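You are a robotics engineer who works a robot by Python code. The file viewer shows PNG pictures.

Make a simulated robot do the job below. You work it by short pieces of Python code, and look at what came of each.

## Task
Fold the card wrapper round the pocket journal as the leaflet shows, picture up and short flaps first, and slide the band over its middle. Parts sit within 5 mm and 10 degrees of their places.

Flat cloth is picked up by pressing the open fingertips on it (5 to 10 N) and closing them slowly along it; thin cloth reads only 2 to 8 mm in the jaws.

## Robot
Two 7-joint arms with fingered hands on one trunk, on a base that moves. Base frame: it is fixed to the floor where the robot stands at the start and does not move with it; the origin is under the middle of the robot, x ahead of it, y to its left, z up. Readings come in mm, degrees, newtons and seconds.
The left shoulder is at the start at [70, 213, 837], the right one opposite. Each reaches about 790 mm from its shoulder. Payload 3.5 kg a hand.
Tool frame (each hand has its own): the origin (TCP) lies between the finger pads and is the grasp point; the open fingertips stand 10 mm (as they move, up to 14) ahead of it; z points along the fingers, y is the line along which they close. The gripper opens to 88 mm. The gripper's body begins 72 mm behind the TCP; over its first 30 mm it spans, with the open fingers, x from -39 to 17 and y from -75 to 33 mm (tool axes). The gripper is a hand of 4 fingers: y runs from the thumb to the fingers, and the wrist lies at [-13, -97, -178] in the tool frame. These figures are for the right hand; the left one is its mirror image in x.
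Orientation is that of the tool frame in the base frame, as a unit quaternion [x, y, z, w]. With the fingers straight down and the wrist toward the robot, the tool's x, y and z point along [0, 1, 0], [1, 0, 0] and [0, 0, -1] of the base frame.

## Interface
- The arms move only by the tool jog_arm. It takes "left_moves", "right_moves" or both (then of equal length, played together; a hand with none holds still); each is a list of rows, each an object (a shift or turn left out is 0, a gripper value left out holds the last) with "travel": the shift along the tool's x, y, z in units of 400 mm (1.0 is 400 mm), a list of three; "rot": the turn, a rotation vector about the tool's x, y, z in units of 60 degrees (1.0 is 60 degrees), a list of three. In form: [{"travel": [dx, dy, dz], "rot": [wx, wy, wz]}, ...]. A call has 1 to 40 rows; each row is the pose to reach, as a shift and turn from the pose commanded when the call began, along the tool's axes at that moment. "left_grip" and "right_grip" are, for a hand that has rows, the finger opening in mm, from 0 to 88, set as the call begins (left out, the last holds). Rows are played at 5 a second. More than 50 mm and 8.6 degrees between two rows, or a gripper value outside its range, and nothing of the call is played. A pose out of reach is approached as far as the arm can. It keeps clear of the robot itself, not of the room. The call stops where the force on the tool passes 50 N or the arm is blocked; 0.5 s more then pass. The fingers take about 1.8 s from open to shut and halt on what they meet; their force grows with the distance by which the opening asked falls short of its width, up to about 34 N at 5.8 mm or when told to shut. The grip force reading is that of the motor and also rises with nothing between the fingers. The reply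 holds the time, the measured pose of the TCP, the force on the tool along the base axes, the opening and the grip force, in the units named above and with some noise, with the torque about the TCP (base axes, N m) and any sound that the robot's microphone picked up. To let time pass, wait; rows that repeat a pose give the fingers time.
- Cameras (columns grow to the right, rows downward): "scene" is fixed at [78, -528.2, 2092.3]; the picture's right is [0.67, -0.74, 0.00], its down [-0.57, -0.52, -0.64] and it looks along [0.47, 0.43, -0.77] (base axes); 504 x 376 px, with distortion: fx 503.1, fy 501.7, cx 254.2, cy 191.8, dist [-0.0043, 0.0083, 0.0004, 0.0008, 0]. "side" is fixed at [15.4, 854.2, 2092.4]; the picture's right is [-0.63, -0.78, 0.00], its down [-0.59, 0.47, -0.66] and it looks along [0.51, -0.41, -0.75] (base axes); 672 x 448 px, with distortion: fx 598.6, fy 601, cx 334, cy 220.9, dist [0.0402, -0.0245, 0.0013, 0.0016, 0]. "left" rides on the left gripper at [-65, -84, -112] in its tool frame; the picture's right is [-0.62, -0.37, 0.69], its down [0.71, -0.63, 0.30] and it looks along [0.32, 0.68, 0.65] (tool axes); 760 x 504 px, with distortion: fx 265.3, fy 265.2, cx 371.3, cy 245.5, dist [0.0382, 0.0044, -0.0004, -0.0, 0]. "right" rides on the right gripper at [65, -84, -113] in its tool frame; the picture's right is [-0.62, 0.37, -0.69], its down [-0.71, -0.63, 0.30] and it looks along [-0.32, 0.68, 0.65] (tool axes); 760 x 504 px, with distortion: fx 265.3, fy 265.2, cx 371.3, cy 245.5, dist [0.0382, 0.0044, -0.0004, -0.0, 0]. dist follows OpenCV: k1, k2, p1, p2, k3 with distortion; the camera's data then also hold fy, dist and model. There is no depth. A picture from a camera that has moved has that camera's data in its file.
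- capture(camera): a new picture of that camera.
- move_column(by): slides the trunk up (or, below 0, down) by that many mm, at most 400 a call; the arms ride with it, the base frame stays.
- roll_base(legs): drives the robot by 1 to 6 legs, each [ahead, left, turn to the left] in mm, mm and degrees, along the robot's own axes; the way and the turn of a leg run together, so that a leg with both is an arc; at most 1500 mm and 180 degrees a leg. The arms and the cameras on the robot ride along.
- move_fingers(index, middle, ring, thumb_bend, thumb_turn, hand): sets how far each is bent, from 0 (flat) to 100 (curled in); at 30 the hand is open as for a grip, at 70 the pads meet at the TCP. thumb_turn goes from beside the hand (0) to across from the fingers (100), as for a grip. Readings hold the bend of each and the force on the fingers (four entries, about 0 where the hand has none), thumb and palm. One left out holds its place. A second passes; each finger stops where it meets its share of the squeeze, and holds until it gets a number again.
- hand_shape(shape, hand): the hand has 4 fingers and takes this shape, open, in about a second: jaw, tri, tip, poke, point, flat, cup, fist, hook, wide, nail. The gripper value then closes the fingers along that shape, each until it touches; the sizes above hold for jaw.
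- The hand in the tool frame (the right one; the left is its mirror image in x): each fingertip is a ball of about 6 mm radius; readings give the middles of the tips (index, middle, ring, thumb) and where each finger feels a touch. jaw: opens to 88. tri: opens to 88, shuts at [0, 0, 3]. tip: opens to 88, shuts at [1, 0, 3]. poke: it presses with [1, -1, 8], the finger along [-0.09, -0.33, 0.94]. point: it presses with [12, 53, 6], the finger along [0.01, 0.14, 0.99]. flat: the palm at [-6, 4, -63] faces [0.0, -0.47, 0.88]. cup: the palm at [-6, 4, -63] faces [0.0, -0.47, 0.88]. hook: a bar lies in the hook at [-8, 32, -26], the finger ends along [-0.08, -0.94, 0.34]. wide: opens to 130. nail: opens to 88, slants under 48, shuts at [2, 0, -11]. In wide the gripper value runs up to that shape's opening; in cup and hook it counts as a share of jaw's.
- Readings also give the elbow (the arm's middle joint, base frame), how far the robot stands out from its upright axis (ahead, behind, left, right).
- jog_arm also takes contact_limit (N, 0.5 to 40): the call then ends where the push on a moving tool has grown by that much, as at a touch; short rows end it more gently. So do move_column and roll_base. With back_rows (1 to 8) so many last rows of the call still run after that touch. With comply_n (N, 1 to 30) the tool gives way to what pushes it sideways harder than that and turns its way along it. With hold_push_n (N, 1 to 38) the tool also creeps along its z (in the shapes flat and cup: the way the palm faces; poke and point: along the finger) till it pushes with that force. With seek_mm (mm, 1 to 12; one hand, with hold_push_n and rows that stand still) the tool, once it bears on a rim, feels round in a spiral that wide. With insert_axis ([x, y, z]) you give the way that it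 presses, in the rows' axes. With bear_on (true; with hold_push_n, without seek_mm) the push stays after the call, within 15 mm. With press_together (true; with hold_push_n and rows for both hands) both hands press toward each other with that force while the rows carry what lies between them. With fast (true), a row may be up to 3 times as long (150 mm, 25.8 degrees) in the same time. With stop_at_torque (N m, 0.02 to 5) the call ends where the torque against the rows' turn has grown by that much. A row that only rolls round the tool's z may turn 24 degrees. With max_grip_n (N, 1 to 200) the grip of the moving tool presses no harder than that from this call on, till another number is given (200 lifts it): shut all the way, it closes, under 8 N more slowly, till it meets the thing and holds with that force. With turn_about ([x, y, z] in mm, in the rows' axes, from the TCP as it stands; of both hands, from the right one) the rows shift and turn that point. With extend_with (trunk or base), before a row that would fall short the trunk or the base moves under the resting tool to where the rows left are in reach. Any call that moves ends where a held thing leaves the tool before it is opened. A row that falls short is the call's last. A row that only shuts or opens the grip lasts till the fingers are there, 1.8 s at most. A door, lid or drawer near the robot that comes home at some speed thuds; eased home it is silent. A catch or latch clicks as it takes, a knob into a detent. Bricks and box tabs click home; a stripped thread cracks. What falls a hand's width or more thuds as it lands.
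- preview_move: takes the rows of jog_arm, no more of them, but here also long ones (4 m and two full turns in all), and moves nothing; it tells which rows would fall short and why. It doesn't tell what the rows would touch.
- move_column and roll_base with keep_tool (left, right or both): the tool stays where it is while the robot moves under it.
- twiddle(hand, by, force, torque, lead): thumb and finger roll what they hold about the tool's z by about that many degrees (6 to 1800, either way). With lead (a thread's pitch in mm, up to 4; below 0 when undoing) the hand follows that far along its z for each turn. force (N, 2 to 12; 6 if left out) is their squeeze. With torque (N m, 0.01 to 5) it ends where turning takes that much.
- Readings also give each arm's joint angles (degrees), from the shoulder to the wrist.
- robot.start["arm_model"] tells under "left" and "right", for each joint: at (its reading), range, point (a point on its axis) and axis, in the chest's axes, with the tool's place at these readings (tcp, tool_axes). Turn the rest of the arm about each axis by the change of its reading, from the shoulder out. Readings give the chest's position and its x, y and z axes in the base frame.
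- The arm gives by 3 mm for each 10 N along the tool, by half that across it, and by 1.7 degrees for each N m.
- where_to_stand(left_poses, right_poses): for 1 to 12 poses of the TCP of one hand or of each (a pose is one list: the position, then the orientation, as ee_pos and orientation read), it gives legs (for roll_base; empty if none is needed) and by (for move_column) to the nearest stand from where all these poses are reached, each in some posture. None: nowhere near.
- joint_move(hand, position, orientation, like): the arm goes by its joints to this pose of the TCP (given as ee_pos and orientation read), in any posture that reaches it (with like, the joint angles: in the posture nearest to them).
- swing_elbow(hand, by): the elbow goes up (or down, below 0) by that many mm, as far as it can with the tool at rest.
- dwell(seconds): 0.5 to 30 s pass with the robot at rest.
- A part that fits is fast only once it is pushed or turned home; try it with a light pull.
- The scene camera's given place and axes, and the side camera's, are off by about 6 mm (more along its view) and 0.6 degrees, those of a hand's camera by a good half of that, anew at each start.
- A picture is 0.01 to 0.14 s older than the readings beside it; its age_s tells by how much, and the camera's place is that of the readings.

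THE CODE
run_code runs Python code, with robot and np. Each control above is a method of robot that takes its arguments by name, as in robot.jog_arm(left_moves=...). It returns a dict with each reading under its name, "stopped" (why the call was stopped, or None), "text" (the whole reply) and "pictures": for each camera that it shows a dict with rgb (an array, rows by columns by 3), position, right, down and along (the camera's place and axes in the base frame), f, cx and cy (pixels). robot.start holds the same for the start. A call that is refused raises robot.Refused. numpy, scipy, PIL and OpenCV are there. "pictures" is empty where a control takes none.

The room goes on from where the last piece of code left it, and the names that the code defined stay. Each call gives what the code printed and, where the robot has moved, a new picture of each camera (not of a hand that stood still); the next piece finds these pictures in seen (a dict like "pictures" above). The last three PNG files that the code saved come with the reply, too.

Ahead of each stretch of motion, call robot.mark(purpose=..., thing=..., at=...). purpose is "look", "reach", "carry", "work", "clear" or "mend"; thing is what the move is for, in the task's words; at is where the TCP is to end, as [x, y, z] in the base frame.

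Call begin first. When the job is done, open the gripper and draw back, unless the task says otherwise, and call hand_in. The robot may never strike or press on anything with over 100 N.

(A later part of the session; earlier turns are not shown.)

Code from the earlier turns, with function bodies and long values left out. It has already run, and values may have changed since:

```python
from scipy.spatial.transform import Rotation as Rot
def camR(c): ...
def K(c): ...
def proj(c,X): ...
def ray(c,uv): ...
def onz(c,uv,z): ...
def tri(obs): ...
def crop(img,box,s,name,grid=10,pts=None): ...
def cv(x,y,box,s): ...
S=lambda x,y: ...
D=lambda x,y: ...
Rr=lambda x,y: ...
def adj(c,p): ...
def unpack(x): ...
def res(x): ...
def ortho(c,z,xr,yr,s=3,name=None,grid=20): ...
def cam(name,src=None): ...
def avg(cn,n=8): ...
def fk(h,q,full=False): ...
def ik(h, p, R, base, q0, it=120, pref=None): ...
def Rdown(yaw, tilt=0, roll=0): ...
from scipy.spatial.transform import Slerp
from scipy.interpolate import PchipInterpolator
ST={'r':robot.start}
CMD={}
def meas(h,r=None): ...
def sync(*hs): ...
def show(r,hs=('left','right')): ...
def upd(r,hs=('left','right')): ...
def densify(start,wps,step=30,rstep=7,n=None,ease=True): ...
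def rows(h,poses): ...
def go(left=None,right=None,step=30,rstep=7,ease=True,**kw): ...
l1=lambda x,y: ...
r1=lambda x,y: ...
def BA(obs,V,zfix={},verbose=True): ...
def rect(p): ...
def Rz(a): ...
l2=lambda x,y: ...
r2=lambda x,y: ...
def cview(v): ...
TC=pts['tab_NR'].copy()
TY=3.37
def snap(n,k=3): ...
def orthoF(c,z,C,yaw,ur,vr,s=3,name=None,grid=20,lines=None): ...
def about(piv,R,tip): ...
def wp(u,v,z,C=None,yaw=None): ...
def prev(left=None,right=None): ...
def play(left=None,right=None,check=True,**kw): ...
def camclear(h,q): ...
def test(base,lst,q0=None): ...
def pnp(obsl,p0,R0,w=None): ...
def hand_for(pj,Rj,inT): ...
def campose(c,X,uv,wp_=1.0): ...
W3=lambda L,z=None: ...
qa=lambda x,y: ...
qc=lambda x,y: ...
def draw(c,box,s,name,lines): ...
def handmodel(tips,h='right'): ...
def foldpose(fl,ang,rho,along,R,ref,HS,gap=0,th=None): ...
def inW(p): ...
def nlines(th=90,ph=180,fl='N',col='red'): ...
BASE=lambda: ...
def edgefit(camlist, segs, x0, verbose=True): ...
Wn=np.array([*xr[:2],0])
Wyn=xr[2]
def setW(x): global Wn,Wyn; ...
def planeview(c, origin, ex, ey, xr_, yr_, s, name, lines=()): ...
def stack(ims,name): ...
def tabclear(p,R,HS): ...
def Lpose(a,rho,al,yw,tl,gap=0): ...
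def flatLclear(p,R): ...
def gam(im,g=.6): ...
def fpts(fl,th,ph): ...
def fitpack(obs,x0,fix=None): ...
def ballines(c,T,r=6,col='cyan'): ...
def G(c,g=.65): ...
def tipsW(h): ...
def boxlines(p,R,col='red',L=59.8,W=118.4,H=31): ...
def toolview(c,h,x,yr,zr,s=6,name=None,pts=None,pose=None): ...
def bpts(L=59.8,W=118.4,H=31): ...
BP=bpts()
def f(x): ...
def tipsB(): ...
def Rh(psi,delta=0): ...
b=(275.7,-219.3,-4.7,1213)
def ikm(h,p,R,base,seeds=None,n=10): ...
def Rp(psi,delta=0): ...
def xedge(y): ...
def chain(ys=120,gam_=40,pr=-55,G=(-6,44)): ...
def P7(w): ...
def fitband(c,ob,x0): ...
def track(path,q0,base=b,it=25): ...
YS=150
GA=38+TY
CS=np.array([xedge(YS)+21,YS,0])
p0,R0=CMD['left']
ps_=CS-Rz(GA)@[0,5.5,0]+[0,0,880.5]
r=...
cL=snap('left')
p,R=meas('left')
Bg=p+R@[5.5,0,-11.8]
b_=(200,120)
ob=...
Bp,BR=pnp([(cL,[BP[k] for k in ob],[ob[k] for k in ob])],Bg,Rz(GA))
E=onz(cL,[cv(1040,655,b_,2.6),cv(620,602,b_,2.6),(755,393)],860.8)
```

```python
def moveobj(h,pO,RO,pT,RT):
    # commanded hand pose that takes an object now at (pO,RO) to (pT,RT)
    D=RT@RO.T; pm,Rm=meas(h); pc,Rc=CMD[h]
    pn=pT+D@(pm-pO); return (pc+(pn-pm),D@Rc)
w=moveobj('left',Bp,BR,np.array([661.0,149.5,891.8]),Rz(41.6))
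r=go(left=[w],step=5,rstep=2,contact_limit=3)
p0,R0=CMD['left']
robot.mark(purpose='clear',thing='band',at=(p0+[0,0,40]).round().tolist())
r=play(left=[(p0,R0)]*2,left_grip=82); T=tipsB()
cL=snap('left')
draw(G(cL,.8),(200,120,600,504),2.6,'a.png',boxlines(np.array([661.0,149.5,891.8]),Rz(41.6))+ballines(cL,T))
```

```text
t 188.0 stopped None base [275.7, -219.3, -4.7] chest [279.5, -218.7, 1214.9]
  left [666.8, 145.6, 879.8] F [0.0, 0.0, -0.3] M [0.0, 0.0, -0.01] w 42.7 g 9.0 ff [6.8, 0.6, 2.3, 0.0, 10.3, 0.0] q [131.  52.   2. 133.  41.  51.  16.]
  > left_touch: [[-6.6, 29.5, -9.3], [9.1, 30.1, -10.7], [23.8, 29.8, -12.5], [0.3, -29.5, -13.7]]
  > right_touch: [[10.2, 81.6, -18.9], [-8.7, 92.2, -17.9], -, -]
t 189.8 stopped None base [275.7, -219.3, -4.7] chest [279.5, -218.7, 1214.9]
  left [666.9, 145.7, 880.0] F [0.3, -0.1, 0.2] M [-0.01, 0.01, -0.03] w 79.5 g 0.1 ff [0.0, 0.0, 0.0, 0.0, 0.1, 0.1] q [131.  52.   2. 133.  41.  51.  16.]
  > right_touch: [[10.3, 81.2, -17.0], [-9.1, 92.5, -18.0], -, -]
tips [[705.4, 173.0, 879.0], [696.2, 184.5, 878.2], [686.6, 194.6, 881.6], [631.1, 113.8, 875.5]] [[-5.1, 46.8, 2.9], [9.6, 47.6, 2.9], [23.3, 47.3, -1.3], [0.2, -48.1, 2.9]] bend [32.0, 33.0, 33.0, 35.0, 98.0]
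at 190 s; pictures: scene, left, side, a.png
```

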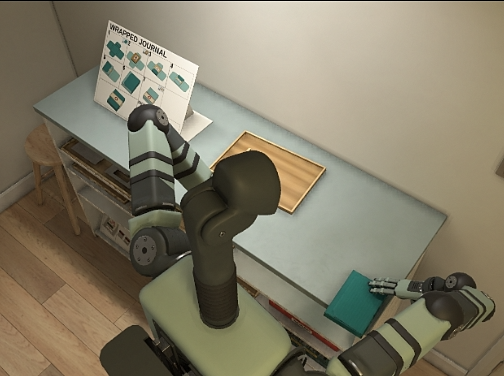

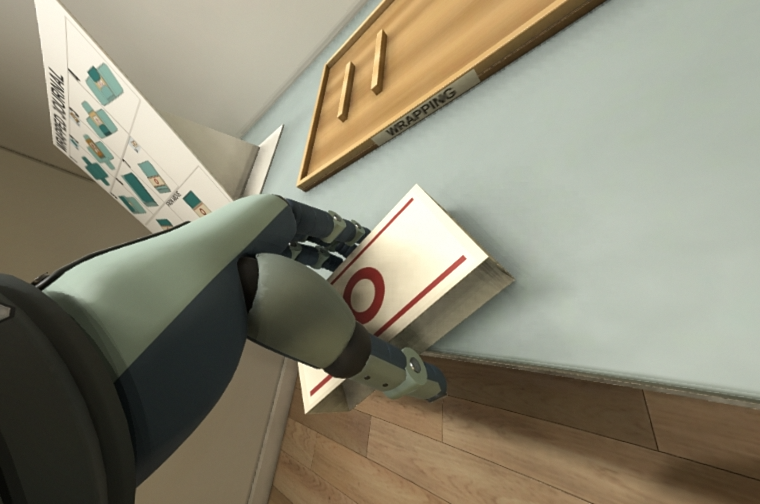

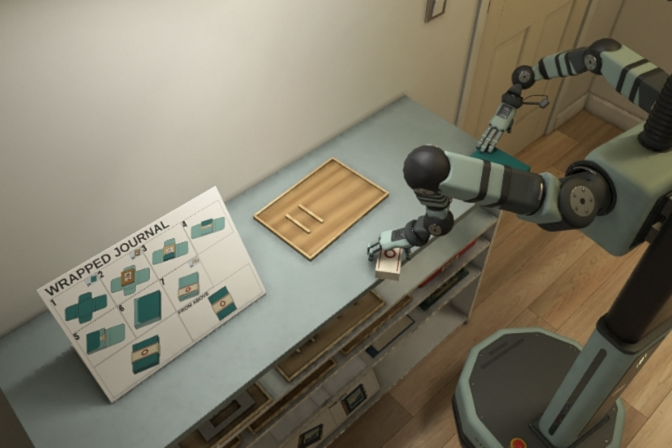

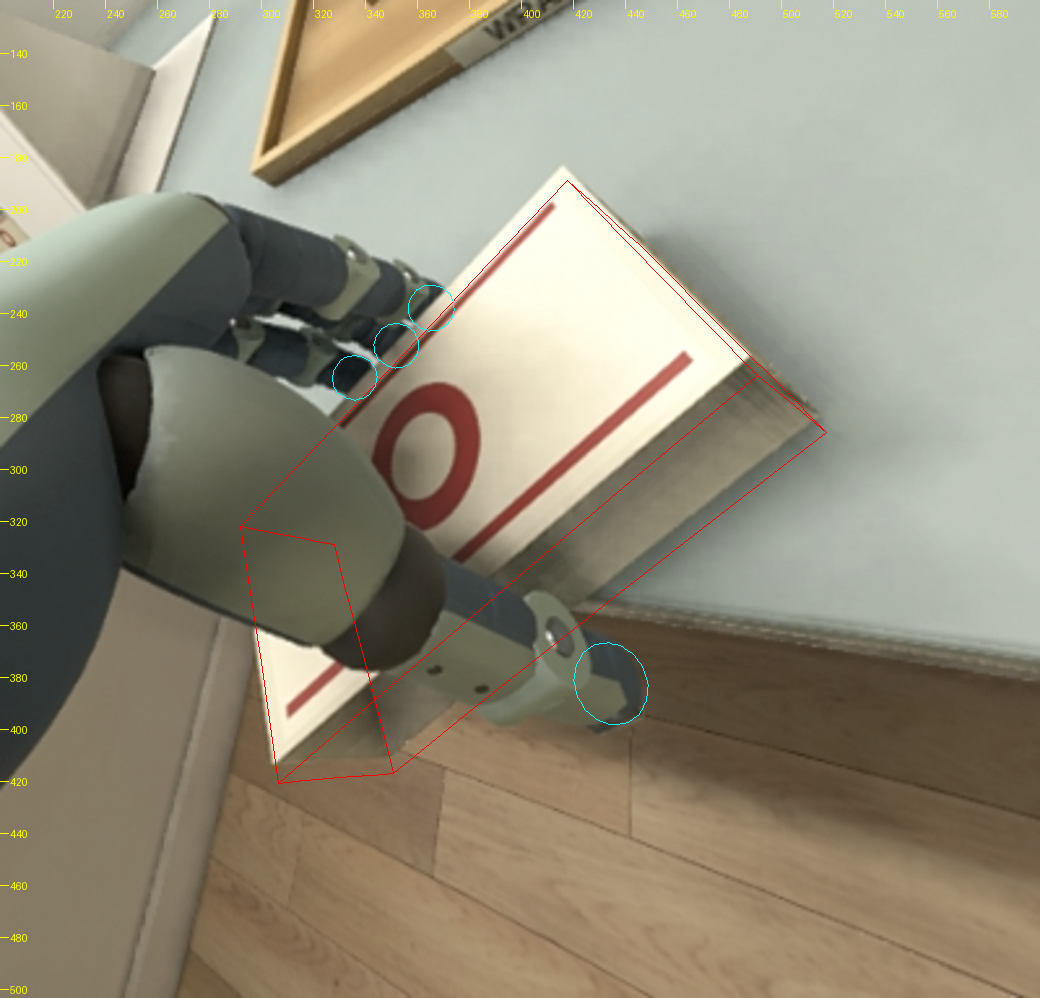

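```python
ob=dict(frt=cv(563,166,b_,2.6),nrt=cv(750,356,b_,2.6),nrb=cv(819,415,b_,2.6),nlt=cv(274,765,b_,2.6),nlb=cv(392,758,b_,2.6))
Bp,BR=pnp([(cL,[BP[k] for k in ob],[ob[k] for k in ob])],np.array([661.0,149.5,891.8]),Rz(41.6)); print(Bp.round(1),Rot.from_matrix(BR).as_euler('ZYX',degrees=True).round(1))
Bp,By=fitband(cL,ob,[661,150,41,892]); BR=Rz(By)
E=onz(cL,[cv(1040,668,b_,2.6),cv(620,614,b_,2.6)],860.8); print(E.round(1))
PR=-55; G0=np.array([-6,44,-15.5])
Gp=Bp+BR@G0; Rr=Rh(By+PR); ez=Rr[:,2]; print(Gp,Rr.round(2))
for t in ([-5,21.5,3],[9,21.5,3],[23,21.5,0],[0,-21.5,3]): print((Gp+Rr@t).round(1),(BR.T@(Gp+Rr@t-Bp)).round(1))
p0,R0=CMD['left']
def tryp(W,tag=''):
    t=robot.preview_move(left_moves=rows('left',W))['text'].split('\n')[0]; print(tag,t[:230]); return t.startswith('every')
up=(p0+[0,0,35],R0); pre=(Gp-45*ez,Rr)
def rotabout(R,ax,a): return R@Rot.from_rotvec(np.radians(a)*np.array(ax)/np.linalg.norm(ax)).as_matrix()
for hd in (-12,-35,-55,10):
  for zz in (0,):
    W=[up,(np.array([690,190,960.]),Rdown(hd))]
    for a in (45,90,135): W.append((np.array([690-a*.4,190,960.]),Slerp([0,1],Rot.from_matrix([Rdown(hd),rotabout(Rdown(hd),[0,.707,.707],-179.9)]))(a/180).as_matrix()))
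    W+=[(Gp-60*ez+[0,0,40],Rr),pre,(Gp,Rr)]
    tryp(W,'hd %d -'%hd)
    W=[up,(np.array([690,190,960.]),Rdown(hd))]
    for a in (45,90,135): W.append((np.array([690-a*.4,190,960.]),rotabout(Rdown(hd),[0,.707,.707],a)))
    W+=[(Gp-60*ez+[0,0,40],Rr),pre,(Gp,Rr)]
    tryp(W,'hd %d +'%hd)
```

```text
pnp resid [-0.1  0.1 -0.2 -0.   0.4 -0.1  0.5  0.1 -0.7 -0.1]
[663.7 150.2 893.1] [41.5  0.  -0.2]
band [663.8 150.3  41.6 893. ] [ 0.   0.3 -0.  -0.2  0.2 -0.1  0.5  0.1 -0.8 -0.1]
[[646.5  60.6 860.8]
 [641.7 121.5 860.8]]
[630.1 179.2 877.5] [[-0.2 -0.   1. ]
 [-1.   0.  -0.2]
 [ 0.  -1.  -0. ]]
[634.2 183.4 856. ] [ -0.2  44.4 -37. ]
[631.  169.8 856. ] [-11.7  36.4 -37. ]
[624.8 156.8 856. ] [-24.8  30.8 -37. ]
[633.1 178.5 899. ] [-4.3 41.5  6. ]
hd -12 - every row is in reach
hd -12 + left hand would fall short: row 5, 6 (row 5: joint 7 at its end (1 is at the shoulder); short by 19.0 mm and 48.0 degrees; another posture of the arm reaches the last pose; with extend_with the robot looks for a place from which t
hd -35 - every row is in reach
hd -35 + left hand would fall short: row 4, 5 (row 4: joint 5, 7 at its end (1 is at the shoulder); short by 5.0 mm and 9.0 degrees; another posture of the arm reaches the last pose; with extend_with the robot looks for a place from which 
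hd -55 - every row is in reach
hd -55 + left hand would fall short: row 4, 5 (row 4: joint 5, 7 at its end (1 is at the shoulder); short by 6.0 mm and 14.0 degrees; another posture of the arm reaches the last pose; with extend_with the robot looks for a place from which
hd 10 - every row is in reach
hd 10 + left hand would fall short: row 5, 6 (row 5: joint 4 at its end (1 is at the shoulder); short by 18.0 mm and 44.0 degrees; another posture of the arm reaches the last pose; with extend_with the robot looks for a place from which t
at 190 s; pictures: scene, side
```

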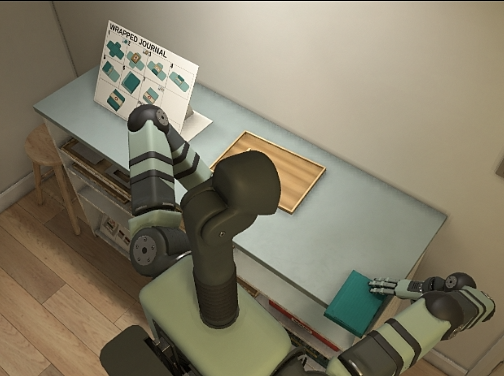

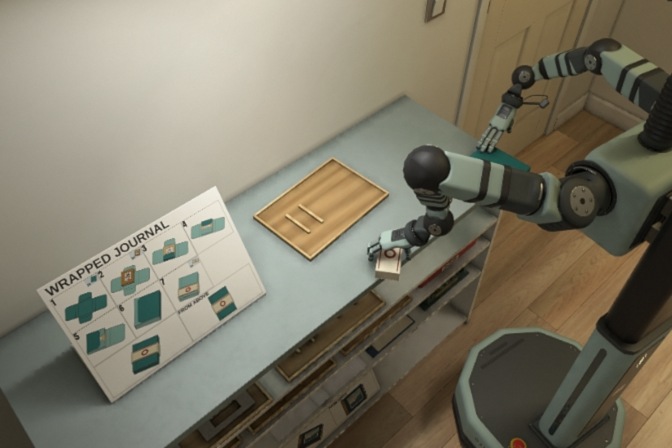

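```python
PR=-52; G0=np.array([-9,50,-15.5]); Bp[2]=892.3
Gp=Bp+BR@G0; Rr=Rh(By+PR); ez=Rr[:,2]; pre=(Gp-45*ez,Rr); Ri=Rh(Wyn+PR)
tail=[(Gp-60*ez+[0,0,40],Rr),pre,(Gp,Rr),(Gp+[0,0,45],Rr),(np.array([700,20,925.]),Rh(-30)),(np.array([660,-150,920.]),Rh(-42)),(wp(-135,60,900),Ri),(wp(-113+G0[0],G0[1],876),Ri),(wp(-48+G0[0],G0[1],877),Ri)]
for hd in (-12,10):
    W=[up,(np.array([690,190,960.]),Rdown(hd))]
    for a in (45,90,135): W.append((np.array([690-a*.4,190,960.]),rotabout(Rdown(hd),[0,.707,.707],-a)))
    tryp(W+tail,'neg %d'%hd)
# joint-space way
q0=np.array(ST['r']['left_joint angles'])
qa,e,m,el=ik('left',*up,b,q0,it=30); print(qa.round(),e)
tg=(Gp-60*ez+[0,0,70],Rr)
qb,e,m,el=ik('left',*tg,b,[128,77,-54,117,-69,4,69],it=40); print(qb.round(),e,m,el)
Rb0=Rz(b[2]); o0=np.array([b[0],b[1],b[3]])
def fkb(q):
    t,Rt,pts,ax=fk('left',q,True); return Rb0@t+o0,Rb0@Rt,pts@Rb0.T+o0
ftips=np.array([[-5,47,3],[9,47,3],[23,47,0],[0,-48,3],[-65,-84,-112],[10,33,-72]])
for s in np.linspace(0,1,9):
    p,R,pts=fkb(qa+(qb-qa)*s); X=ftips@R.T+p; print(round(s,2),p.round(),'lowest',X[X[:,2].argmin()].round(),'elbow',pts[3].round())
o=track(densify(tg,tail[1:],step=70,rstep=15,ease=False),qb); print([(int(a[2]),round(a[1])) for a in o],o[-1][0].round())
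```

```text
neg -12 every row is in reach
neg 10 every row is in reach
[139.  47.  -2. 136.  42.  45.  19.] 8.892290658030079e-13
[146.  68. -82. 132. -80.   2.  67.] 4.1573469751584583e-13 4.463882814443082 [ 434.3  266.9 1279.9]
0.0 [668. 146. 913.] lowest [632. 114. 909.] elbow [ 530.  192. 1346.]
0.12 [637. 136. 882.] lowest [645. 186. 869.] elbow [ 519.  205. 1338.]
0.25 [616. 124. 864.] lowest [610. 170. 839.] elbow [ 508.  217. 1330.]
0.38 [603. 116. 857.] lowest [587. 152. 822.] elbow [ 497.  228. 1321.]
0.5 [596. 115. 860.] lowest [574. 138. 818.] elbow [ 485.  238. 1313.]
0.62 [592. 124. 871.] lowest [569. 132. 825.] elbow [ 472.  247. 1304.]
0.75 [587. 141. 890.] lowest [568. 136. 841.] elbow [ 459.  255. 1296.]
0.88 [579. 165. 915.] lowest [566. 150. 867.] elbow [ 447.  261. 1288.]
1.0 [565. 193. 947.] lowest [569. 197. 900.] elbow [ 434.  267. 1280.]
[(12, 0), (21, 0), (14, 0), (15, 0), (12, 0), (10, 0), (6, 0), (4, 0), (3, 0), (3, 0), (7, 0), (15, 0), (19, 0)] [ 38.  37.  83. 124. -22.  54.  43.]
at 190 s; pictures: scene, side
```

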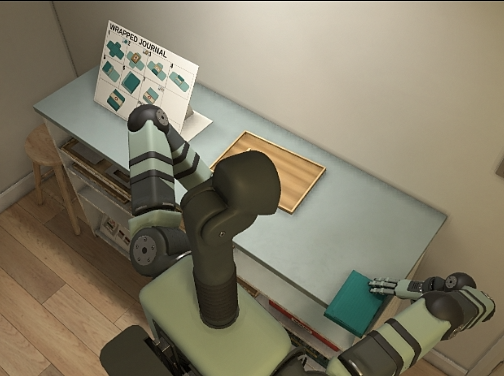

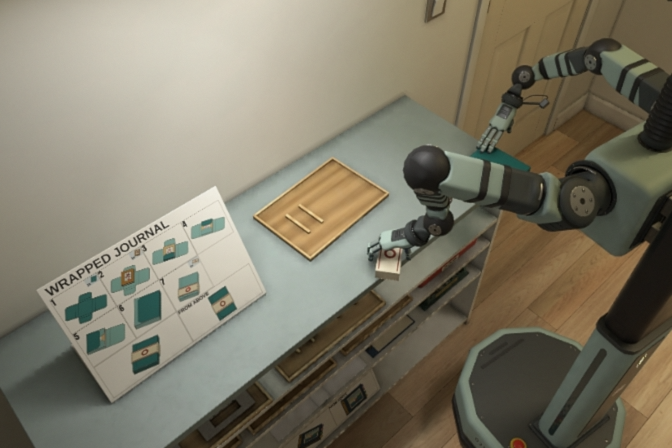

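```python
HP=np.array([[-5,35,3,7],[9,35,3,7],[23,35,0,7],[0,-35,3,7],[-5,46,-28,9],[23,46,-28,9],[-10,28,-68,11],[28,28,-68,11],[-65,-84,-112,28],[0,-40,-25,10]],float)
def clearB(p,R):
    X=HP[:,:3]@R.T+p; r=HP[:,3]
    q=(X-Bp)@BR; d=np.linalg.norm(np.maximum(np.abs(q-[0,0,-15.5])-[30,59.2,15.5],0),axis=1)-r
    xe=np.array([xedge(y)-5 for y in X[:,1]]); dt=np.hypot(np.maximum(xe-X[:,0],0),np.maximum(X[:,2]-861,0))-r
    return d.min(),dt.min()
def turnpath(f,hd_end,z=950):
    W=[(p0+[0,0,30],R0)]
    hd0=43
    for t in np.linspace(0,1,9)[1:]:
        hd=hd0+(hd_end-hd0)*min(1,t/f)
        R=rotabout(Rdown(hd),[0,.707,.707],-180*t)
        p=PchipInterpolator([0,.3,.7,1],np.array([p0+[0,0,30],[680,175,z],[620,190,z],Gp-52*ez+[0,0,30]]))(t)
        W.append((p,R))
    return W+[pre]
for f in (.3,.5,.75,1):
    W=turnpath(f,By+PR); ok=tryp(W+tail[2:],'f %.2f'%f)
    D=densify(CMD['left'],W,step=30,rstep=7.5); print(len(D),np.array([clearB(*w) for w in D[3:]]).min(0).round(1))
```

```text
f 0.30 every row is in reach
29 [ 8.3 43. ]
f 0.50 every row is in reach
27 [ 8.5 43. ]
f 0.75 every row is in reach
26 [ 8.5 43.3]
f 1.00 every row is in reach
26 [ 7.1 43.9]
at 190 s; pictures: scene, side
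```

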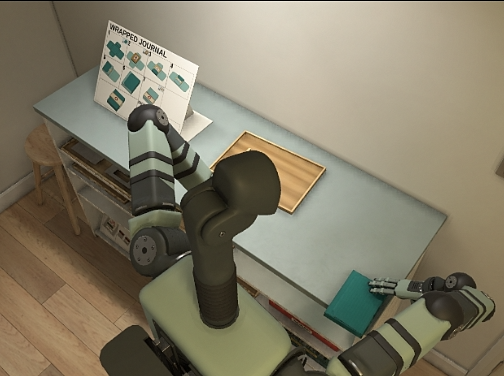

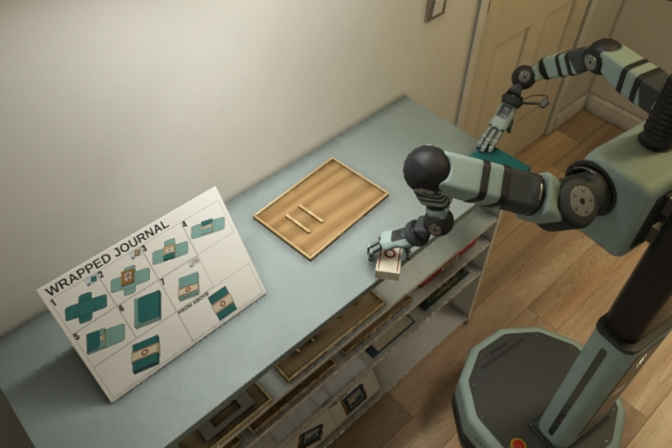

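```python
robot.mark(purpose='reach',thing='band',at=Gp.round().tolist())
pre=(Gp-52*ez,Rr)
W=[]
for t in np.linspace(0,1,9)[1:]:
    hd=43+(By+PR-43)*min(1,t/.6)
    R=rotabout(Rdown(hd),[0,.707,.707],-180*t)
    p=PchipInterpolator([0,.3,.7,1],np.array([p0+[0,0,36],[675,175,958],[605,190,955],Gp-60*ez+[0,0,22]]))(t)
    W.append((p,R))
W.append(pre)
D=densify((p0+[0,0,36],R0),W,step=30,rstep=7.5); print(len(D),np.array([clearB(*w) for w in D]).min(0).round(1))
assert tryp([(p0+[0,0,36],R0)]+W+tail[2:])
r=go(left=[(p0+[0,0,36],R0)],step=16)
r=go(left=W,step=30,rstep=7.5,left_grip=56)
show(r,['right']); T=tipsB(); print(r['left_elbow'])
cL=snap('left'); cD=snap('side'); p,R=meas('left')
print(np.degrees(Rot.from_matrix(R@CMD['left'][1].T).as_rotvec()).round(2), (p-CMD['left'][0]).round(1))
draw(G(cL,.8),(260,80,660,464),2.6,'a.png',boxlines(Bp,BR)+ballines(cL,T)+[([[xedge(y)-5,y,860.8] for y in (0,100,200,300)],'yellow')])
```

```text
25 [14.7 45.8]
 every row is in reach
t 191.0 stopped None base [275.7, -219.3, -4.7] chest [279.0, -219.5, 1213.8]
  left [667.5, 145.3, 915.7] F [0.3, 0.0, -0.3] M [0.0, -0.02, -0.02] w 79.5 g 0.0 ff [0.0, 0.0, 0.0, 0.0, 0.0, 0.0] q [141.  52.  -1. 137.  46.  46.  19.]
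  > right_touch: [[10.0, 81.9, -17.8], [-8.7, 93.5, -18.2], -, -]
t 196.5 stopped None base [275.7, -219.3, -4.7] chest [278.7, -219.9, 1214.1]
  left [572.0, 190.3, 878.8] F [0.8, -0.6, -1.1] M [0.01, -0.03, 0.0] w 56.1 g 0.1 ff [0.0, 0.1, 0.0, 0.0, 0.0, 0.1] q [155.  82. -80. 121. -69.   6.  66.]
  > right_touch: [[9.9, 81.5, -18.4], [-9.8, 92.7, -18.0], -, -]
t 196.5 stopped None base [275.7, -219.3, -4.7] chest [278.7, -219.9, 1214.1]
  right [789.0, -412.8, 865.2] F [0.1, -0.3, 6.9] M [0.55, 0.11, -0.03] w 132.9 g 3.1 ff [1.5, 4.9, 0.2, 0.0, 0.0, 0.0] q [ 96.   9.  -5.  52. -60. -45. -73.]
  > right_touch: [[9.9, 81.5, -18.4], [-9.8, 92.7, -18.0], -, -]
tips [[575.9, 195.3, 843.8], [574.1, 180.6, 844.7], [568.1, 167.5, 844.1], [574.6, 190.3, 913.1]] [[-5.4, 35.0, 2.9], [9.4, 34.0, 3.8], [23.3, 34.6, 0.2], [-0.7, -34.3, 2.6]] bend [44.0, 44.0, 44.0, 45.0, 99.0]
[400.2, 280.7, 1220.7]
[ 0.3 -0.1  0.1] [-0.8 -0.8  2. ]
at 196 s; pictures: scene, left, side, a.png
```

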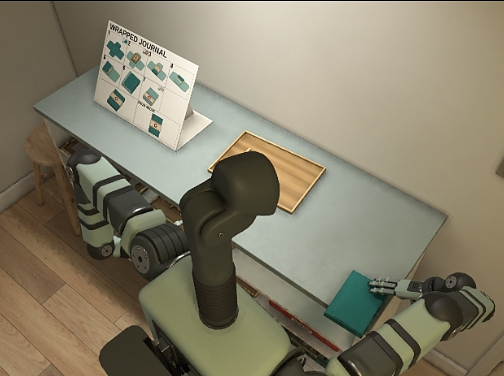

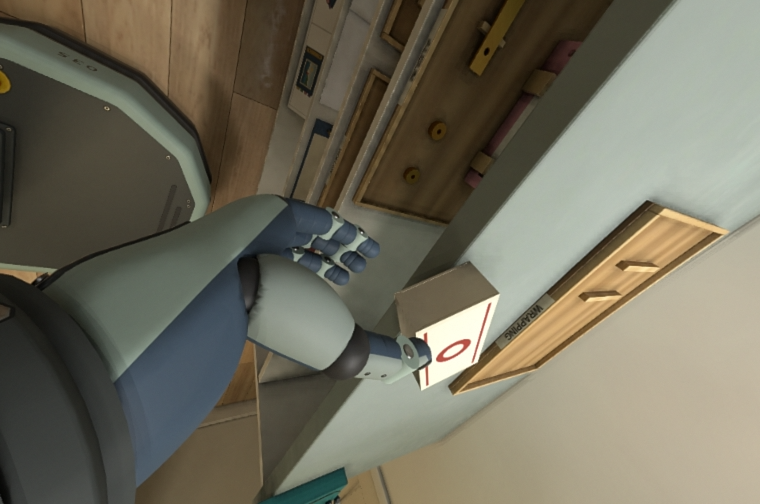

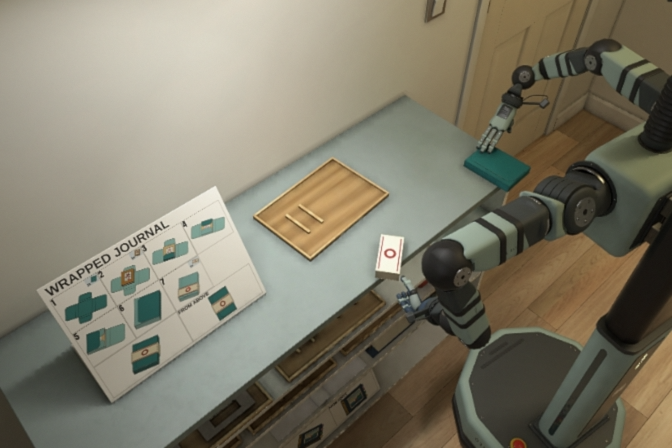

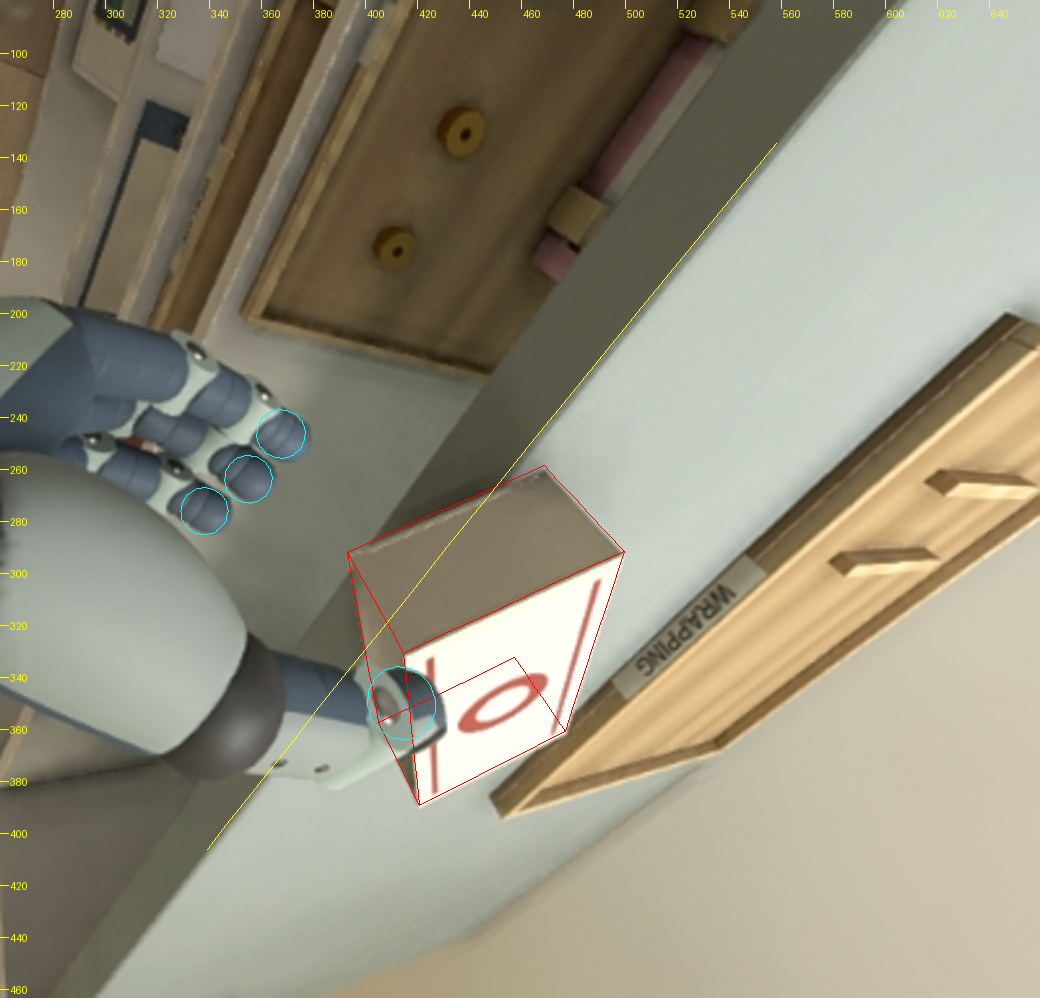

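```python
off=CMD['left'][0]-p
tgt=Gp+off+[0,0,0.3]
r=go(left=[(tgt-25*ez,Rr),(tgt,Rr)],step=14,left_grip=50,contact_limit=3)
T=tipsB(); print(((T-Bp)@BR).round(1).tolist())
cL=snap('left')
draw(G(cL,.8),(280,180,540,460),3.5,'a.png',boxlines(Bp,BR)+ballines(cL,T)+[([[xedge(y)-4,y,860.8] for y in (0,100,200,300)],'yellow')])
```

```text
t 199.1 stopped None base [275.7, -219.3, -4.7] chest [278.0, -219.3, 1214.1]
  left [623.8, 183.1, 876.5] F [-0.3, -0.2, 0.0] M [-0.01, 0.01, 0.01] w 50.2 g 0.0 ff [0.0, 0.0, 0.0, 0.0, 0.0, 0.0] q [150.  80. -63. 121. -59.  11.  70.]
  > right_touch: [[10.2, 82.0, -18.2], [-8.6, 93.4, -17.4], -, -]
tips [[627.8, 187.5, 845.2], [624.8, 173.6, 845.0], [619.5, 160.0, 843.8], [626.3, 182.9, 909.3]] [[-4.9, 31.3, 3.1], [9.3, 31.5, 2.7], [23.7, 32.6, -0.1], [-0.4, -32.8, 2.5]] bend [47.0, 47.0, 47.0, 47.0, 100.0]
[[-2.3, 51.8, -47.1], [-13.7, 43.3, -47.3], [-26.7, 36.6, -48.5], [-6.4, 49.3, 17.0]]
at 199 s; pictures: scene, left, side, a.png
```

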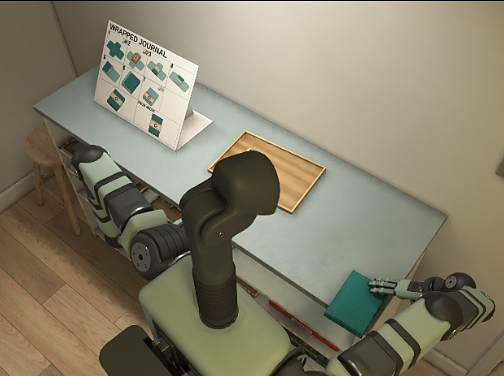

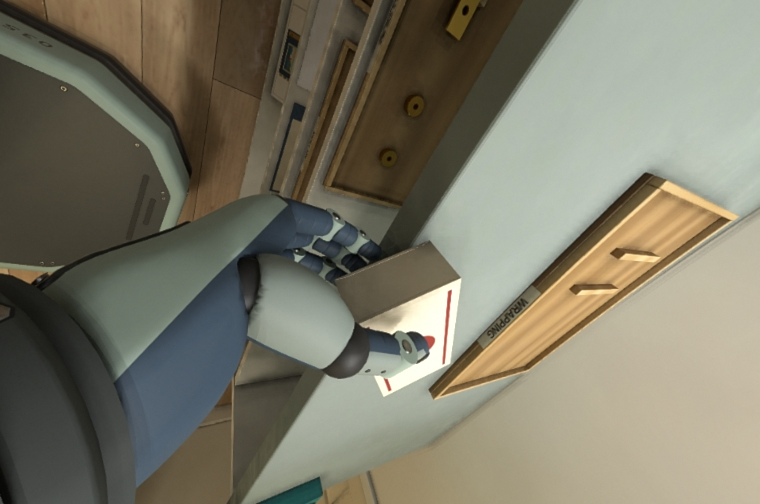

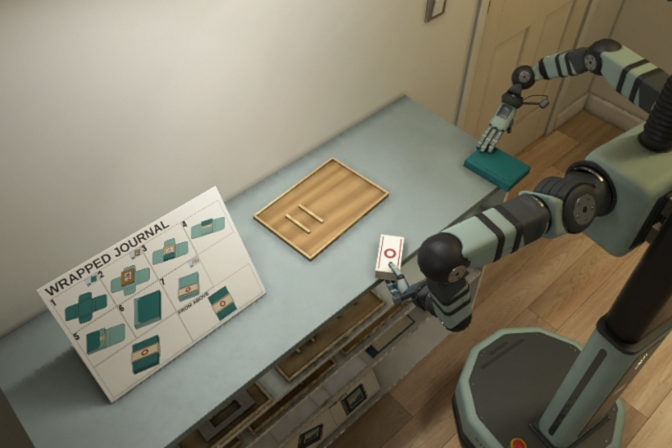

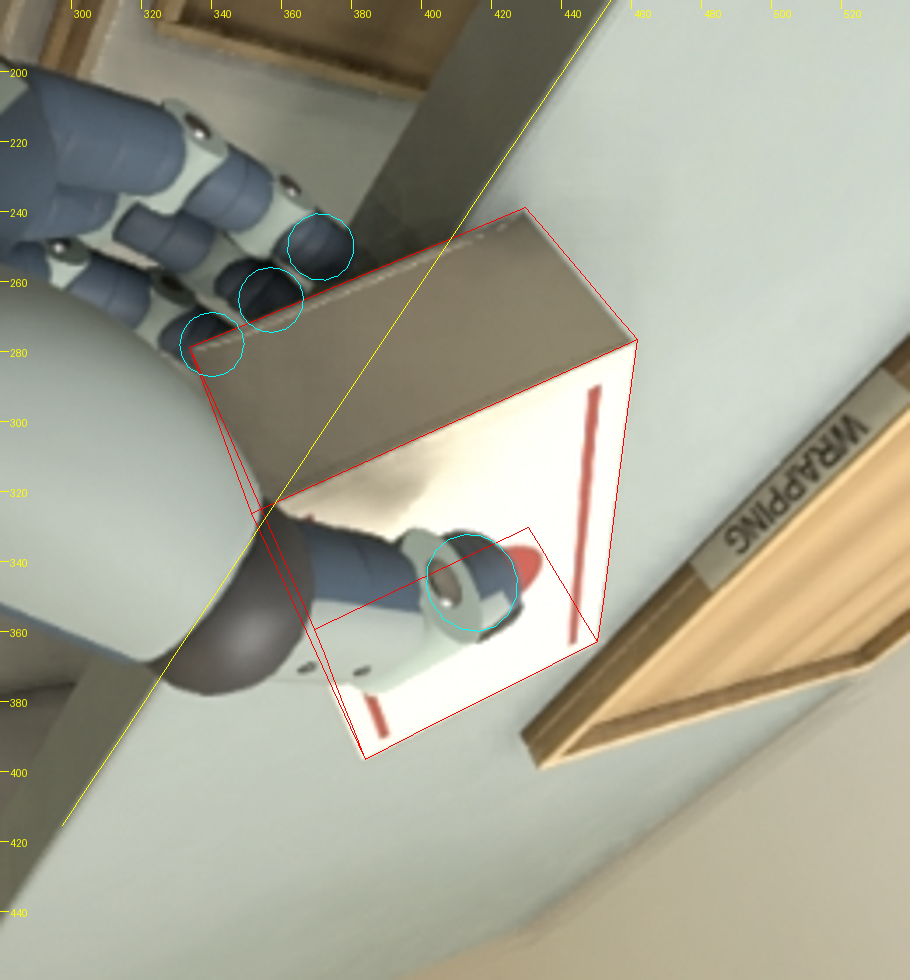

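```python
r=play(left=[CMD['left']]*7,left_grip=10,max_grip_n=18)
T=tipsB(); print(((T-Bp)@BR).round(1).tolist())
cL=snap('left')
draw(G(cL,.8),(280,180,540,460),3.5,'a.png',boxlines(Bp,BR)+ballines(cL,T)+[([[xedge(y)-4,y,860.8] for y in (0,100,200,300)],'yellow')])
```

```text
t 201.6 stopped None base [275.7, -219.3, -4.7] chest [277.7, -219.4, 1214.0]
  left [623.7, 183.2, 876.3] F [-0.3, 0.1, -0.3] M [0.02, -0.03, 0.0] w 22.8 g 18.0 ff [9.8, 4.7, 2.5, 0.0, 17.7, 0.0] q [150.  80. -63. 121. -59.  11.  70.]
  > left_touch: [[-5.0, 14.7, 4.0], [8.9, 13.8, 3.2], [22.8, 14.1, -0.6], [0.0, -18.0, 3.1]]
  > right_touch: [[9.1, 81.7, -17.1], [-9.6, 92.6, -16.9], -, -]
tips [[628.5, 187.8, 858.4], [625.3, 174.0, 858.9], [619.8, 161.0, 858.9], [627.2, 183.5, 896.0]] [[-5.3, 17.9, 3.9], [8.9, 17.4, 3.2], [22.6, 17.3, 0.1], [-1.0, -19.7, 3.4]] bend [59.0, 59.0, 60.0, 58.0, 100.0]
[[-1.5, 51.5, -33.9], [-13.1, 43.3, -33.4], [-25.8, 37.2, -33.4], [-5.4, 49.2, 3.7]]
at 202 s; pictures: scene, left, side, a.png
```

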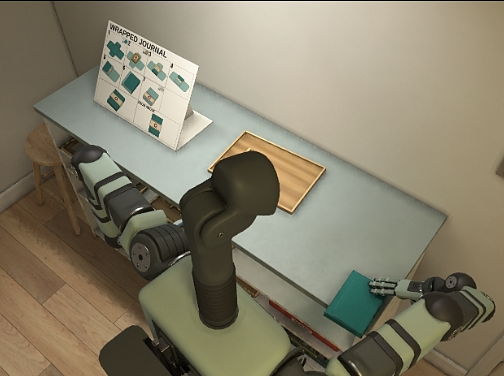

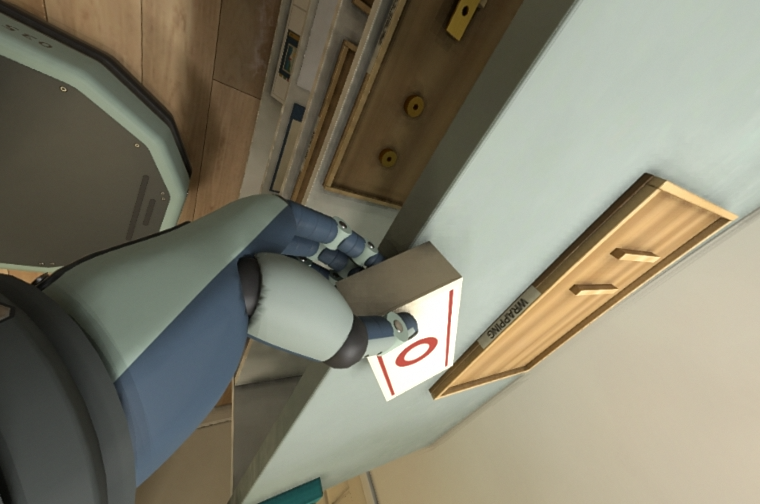

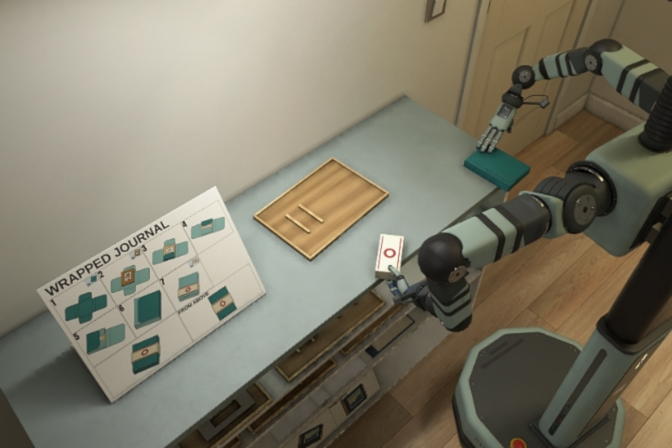

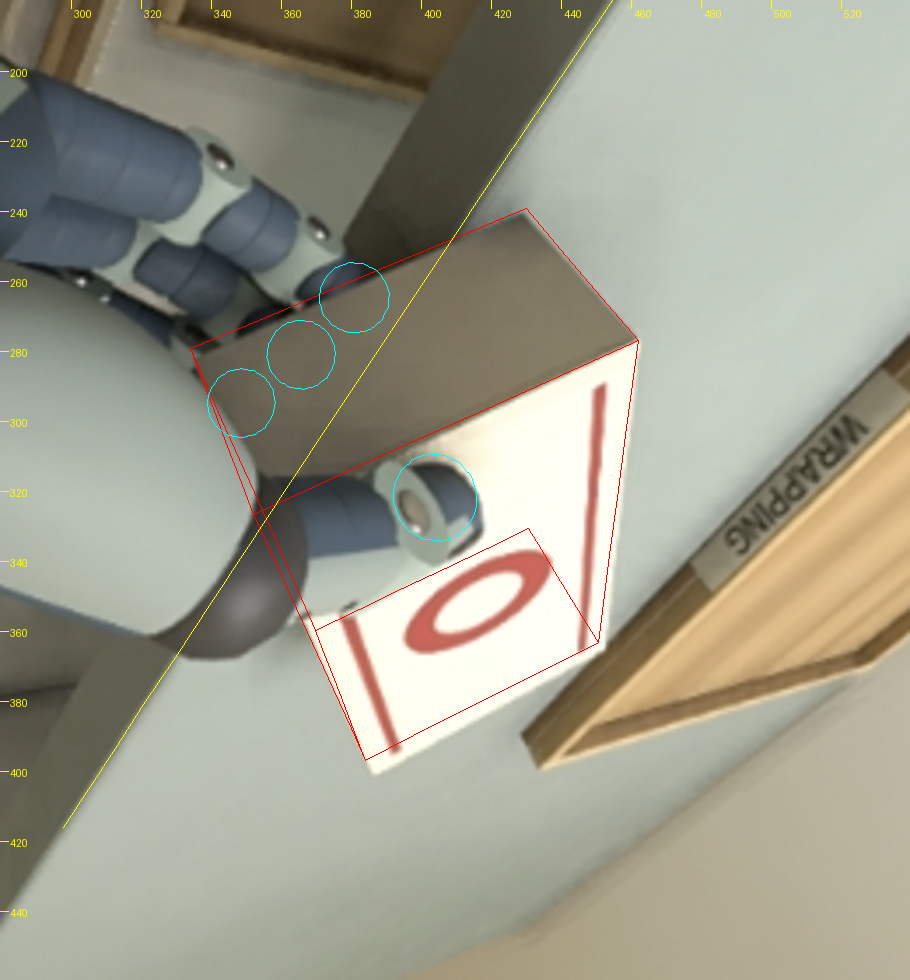

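```python
b_=(280,180)
ob=dict(flb=cv(526,210,b_,3.5),flt=cv(639,341,b_,3.5),frt=cv(606,650,b_,3.5),nrt=cv(373,775,b_,3.5),nlb=cv(191,350,b_,3.5))
Bp1,BR1=pnp([(cL,[BP[k] for k in ob],[ob[k] for k in ob])],Bp,BR); print(Bp1.round(1),Rot.from_matrix(BR1).as_euler('ZYX',degrees=True).round(1))
p,R=meas('left'); BinT=(R.T@(Bp1-p),R.T@BR1)
def handfor(pO,RO,rel=None):
    rel=rel or BinT; Rh_=RO@rel[1].T; return (pO-Rh_@rel[0],Rh_)
# package pose afresh from right + scene pictures
cR=snap('right'); cS=snap('scene'); cD=snap('side')
Ls=nlines(92,180,'L','red')+nlines(92,180.5,'R','yellow')+nlines(90,180,'N','white')
draw(G(cR),(200,0,480,300),4,'b.png',Ls+[([np.r_[TC[:2],860.8],[xedge(-300),-300,860.8]],'cyan'),([np.r_[TC[:2],860.8],np.r_[TC[:2],860.8]+Rz(TY)@[150,0,0]],'cyan')])
ZB=860.8-2.6+31  # band top with the package centred in it
E=handfor(wp(-78-14-30,1.5,ZB),Rz(Wyn)); print(inW(E[0]).round(1))
W=[(Gp+[0,0,45],Rr),(np.array([690,40,930.]),Rh(-40)),(np.array([665,-110,925.]),Rh(-62)),(wp(-112,150,893),Rh(-62)),E]
D=densify(CMD['left'],W,step=30); print(len(D))
def bandpts(p,R):
    pO=p+R@BinT[0]; RO=R@BinT[1]
    g=np.array([[a,b__,c] for a in np.linspace(-30,30,7) for b__ in np.linspace(-59,59,13) for c in (0,-31)]); return g@RO.T+pO
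def clr(p,R):
    X=bandpts(p,R); Hh=HP[:,:3].copy(); Hh[:4,1]=[18,18,18,-20]; Hh[4:6,1]=34; Hh=Hh@R.T+p
    q=(X-np.r_[Wn[:2],873.5])@Rz(Wyn); dp=np.linalg.norm(np.maximum(np.abs(q)-[78,56,12.7],0),axis=1).min()
    f=lambda Y:np.hypot(np.maximum(np.array([xedge(y)-4 for y in Y[:,1]])-Y[:,0],0),np.maximum(Y[:,2]-861,0))
    return round(dp),round(f(X).min()),round((f(Hh)-HP[:,3]).min())
print([clr(*w) for w in D]); tryp(D+[handfor(wp(-50,1.5,893),Rz(Wyn))])
```

```text
pnp resid [-0.  -0.1  0.1 -0.4  0.1  0.6 -0.3 -0.6  0.   0.6]
[663.6 150.7 893.8] [41.7  0.3 -1.2]
[-130.1   52.7  872.7]
23
[(356, 8, 4), (356, 33, 25), (354, 47, 38), (339, 49, 35), (312, 51, 28), (280, 53, 25), (246, 54, 26), (214, 54, 26), (189, 54, 26), (163, 54, 26), (134, 53, 25), (105, 52, 24), (79, 51, 23), (57, 49, 21), (39, 45, 19), (21, 37, 29), (10, 30, 44), (20, 34, 56), (17, 36, 60), (14, 39, 64), (12, 42, 67), (13, 42, 69), (14, 40, 70)]
 every row is in reach
at 202 s; pictures: scene, side, b.png
```

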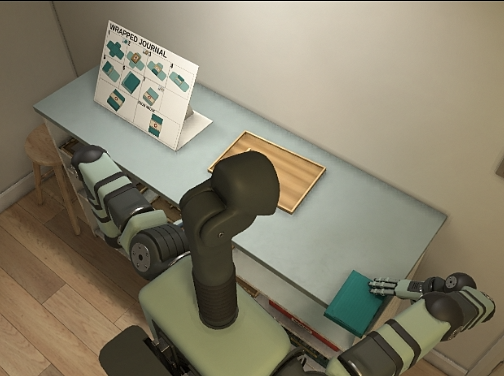

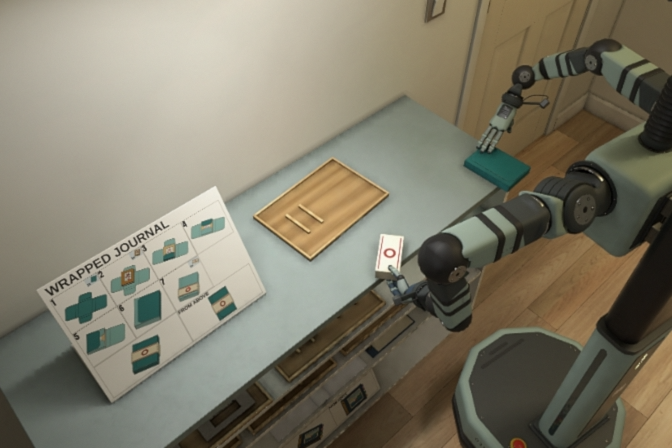

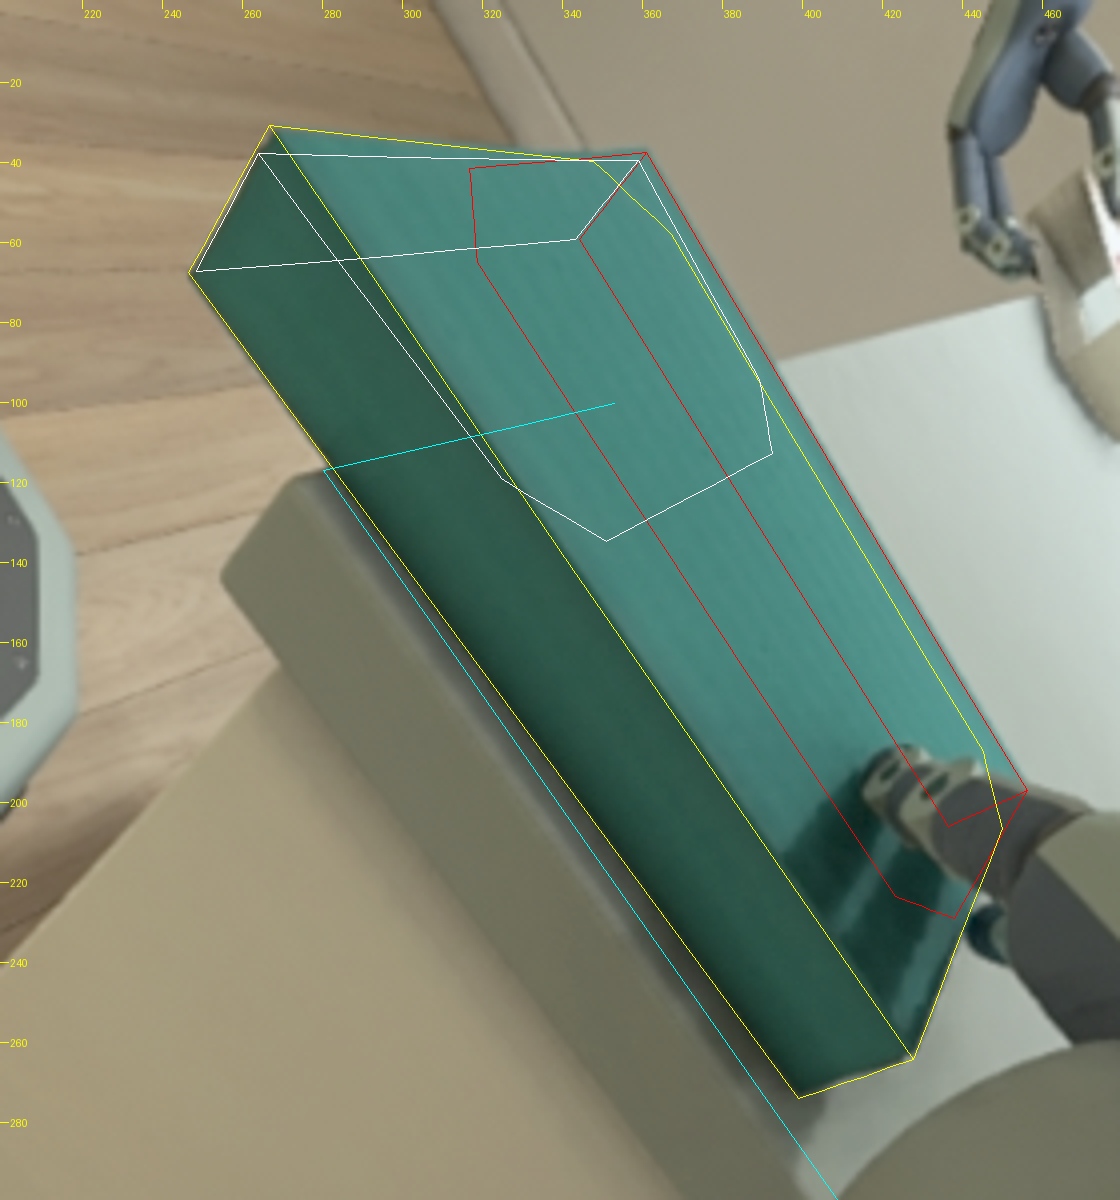

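```python
W=[(Gp+[0,0,45],Rr),(np.array([690,40,930.]),Rh(-40)),(np.array([662,-108,927.]),Rh(-62)),(wp(-118,150,899),Rh(-62)),E]
D=densify(CMD['left'],W,step=27); print(len(D),np.array([clr(*w) for w in D[1:]]).min(0))
robot.mark(purpose='carry',thing='band',at=E[0].round().tolist())
r=play(left=D); show(r,['right']); T=tipsB(); print(r['left_elbow'])
cL=snap('left'); cR=snap('right'); cS=snap('scene'); cD=snap('side'); p,R=meas('left')
print(np.degrees(Rot.from_matrix(R@CMD['left'][1].T).as_rotvec()).round(2), (p-CMD['left'][0]).round(1))
Bp1,BR1=p+R@BinT[0],R@BinT[1]
draw(G(cL,.8),(300,180,600,480),3.4,'a.png',boxlines(Bp1,BR1,'blue')+Ls)
draw(G(cR,.8),(150,0,450,200),3.6,'b.png',boxlines(Bp1,BR1,'blue')+Ls)
```

```text
26 [13 29 21]
t 207.9 stopped None base [275.7, -219.4, -4.7] chest [279.0, -220.2, 1213.8]
  left [583.0, -285.8, 872.9] F [-0.8, 0.2, -0.8] M [0.04, -0.02, 0.0] w 22.2 g 18.0 ff [10.8, 4.7, 1.5, 0.1, 16.9, 0.1] q [ 38.  23.  56. 128. -78.  57.   6.]
  > left_touch: [[-5.5, 15.6, 3.8], [8.5, 14.4, 2.4], [23.4, 14.4, -0.9], [-0.1, -16.1, 2.6]]
  > right_touch: [[10.7, 81.5, -18.3], [-9.2, 92.7, -17.1], -, -]
t 207.9 stopped None base [275.7, -219.4, -4.7] chest [279.0, -220.2, 1213.8]
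  right [789.3, -412.5, 865.0] F [-0.4, 1.0, 6.6] M [0.54, 0.09, 0.0] w 133.2 g 2.7 ff [1.8, 4.7, 0.1, 0.0, 0.0, 0.0] q [ 96.   9.  -5.  52. -60. -45. -73.]
  > left_touch: [[-5.5, 15.6, 3.8], [8.5, 14.4, 2.4], [23.4, 14.4, -0.9], [-0.1, -16.1, 2.6]]
  > right_touch: [[10.7, 81.5, -18.3], [-9.2, 92.7, -17.1], -, -]
tips [[589.7, -284.5, 855.1], [579.0, -293.9, 855.3], [567.0, -301.2, 855.1], [585.3, -288.1, 893.2]] [[-5.3, 17.9, 3.9], [8.9, 17.4, 3.2], [22.6, 17.3, 0.1], [-0.5, -20.3, 3.0]] bend [59.0, 59.0, 59.0, 58.0, 100.0]
[534.0, 66.9, 983.0]
[ 0.1 -0.2  0.2] [-0.3  0.4  0.2]
at 208 s; pictures: scene, left, side, a.png, b.png
```

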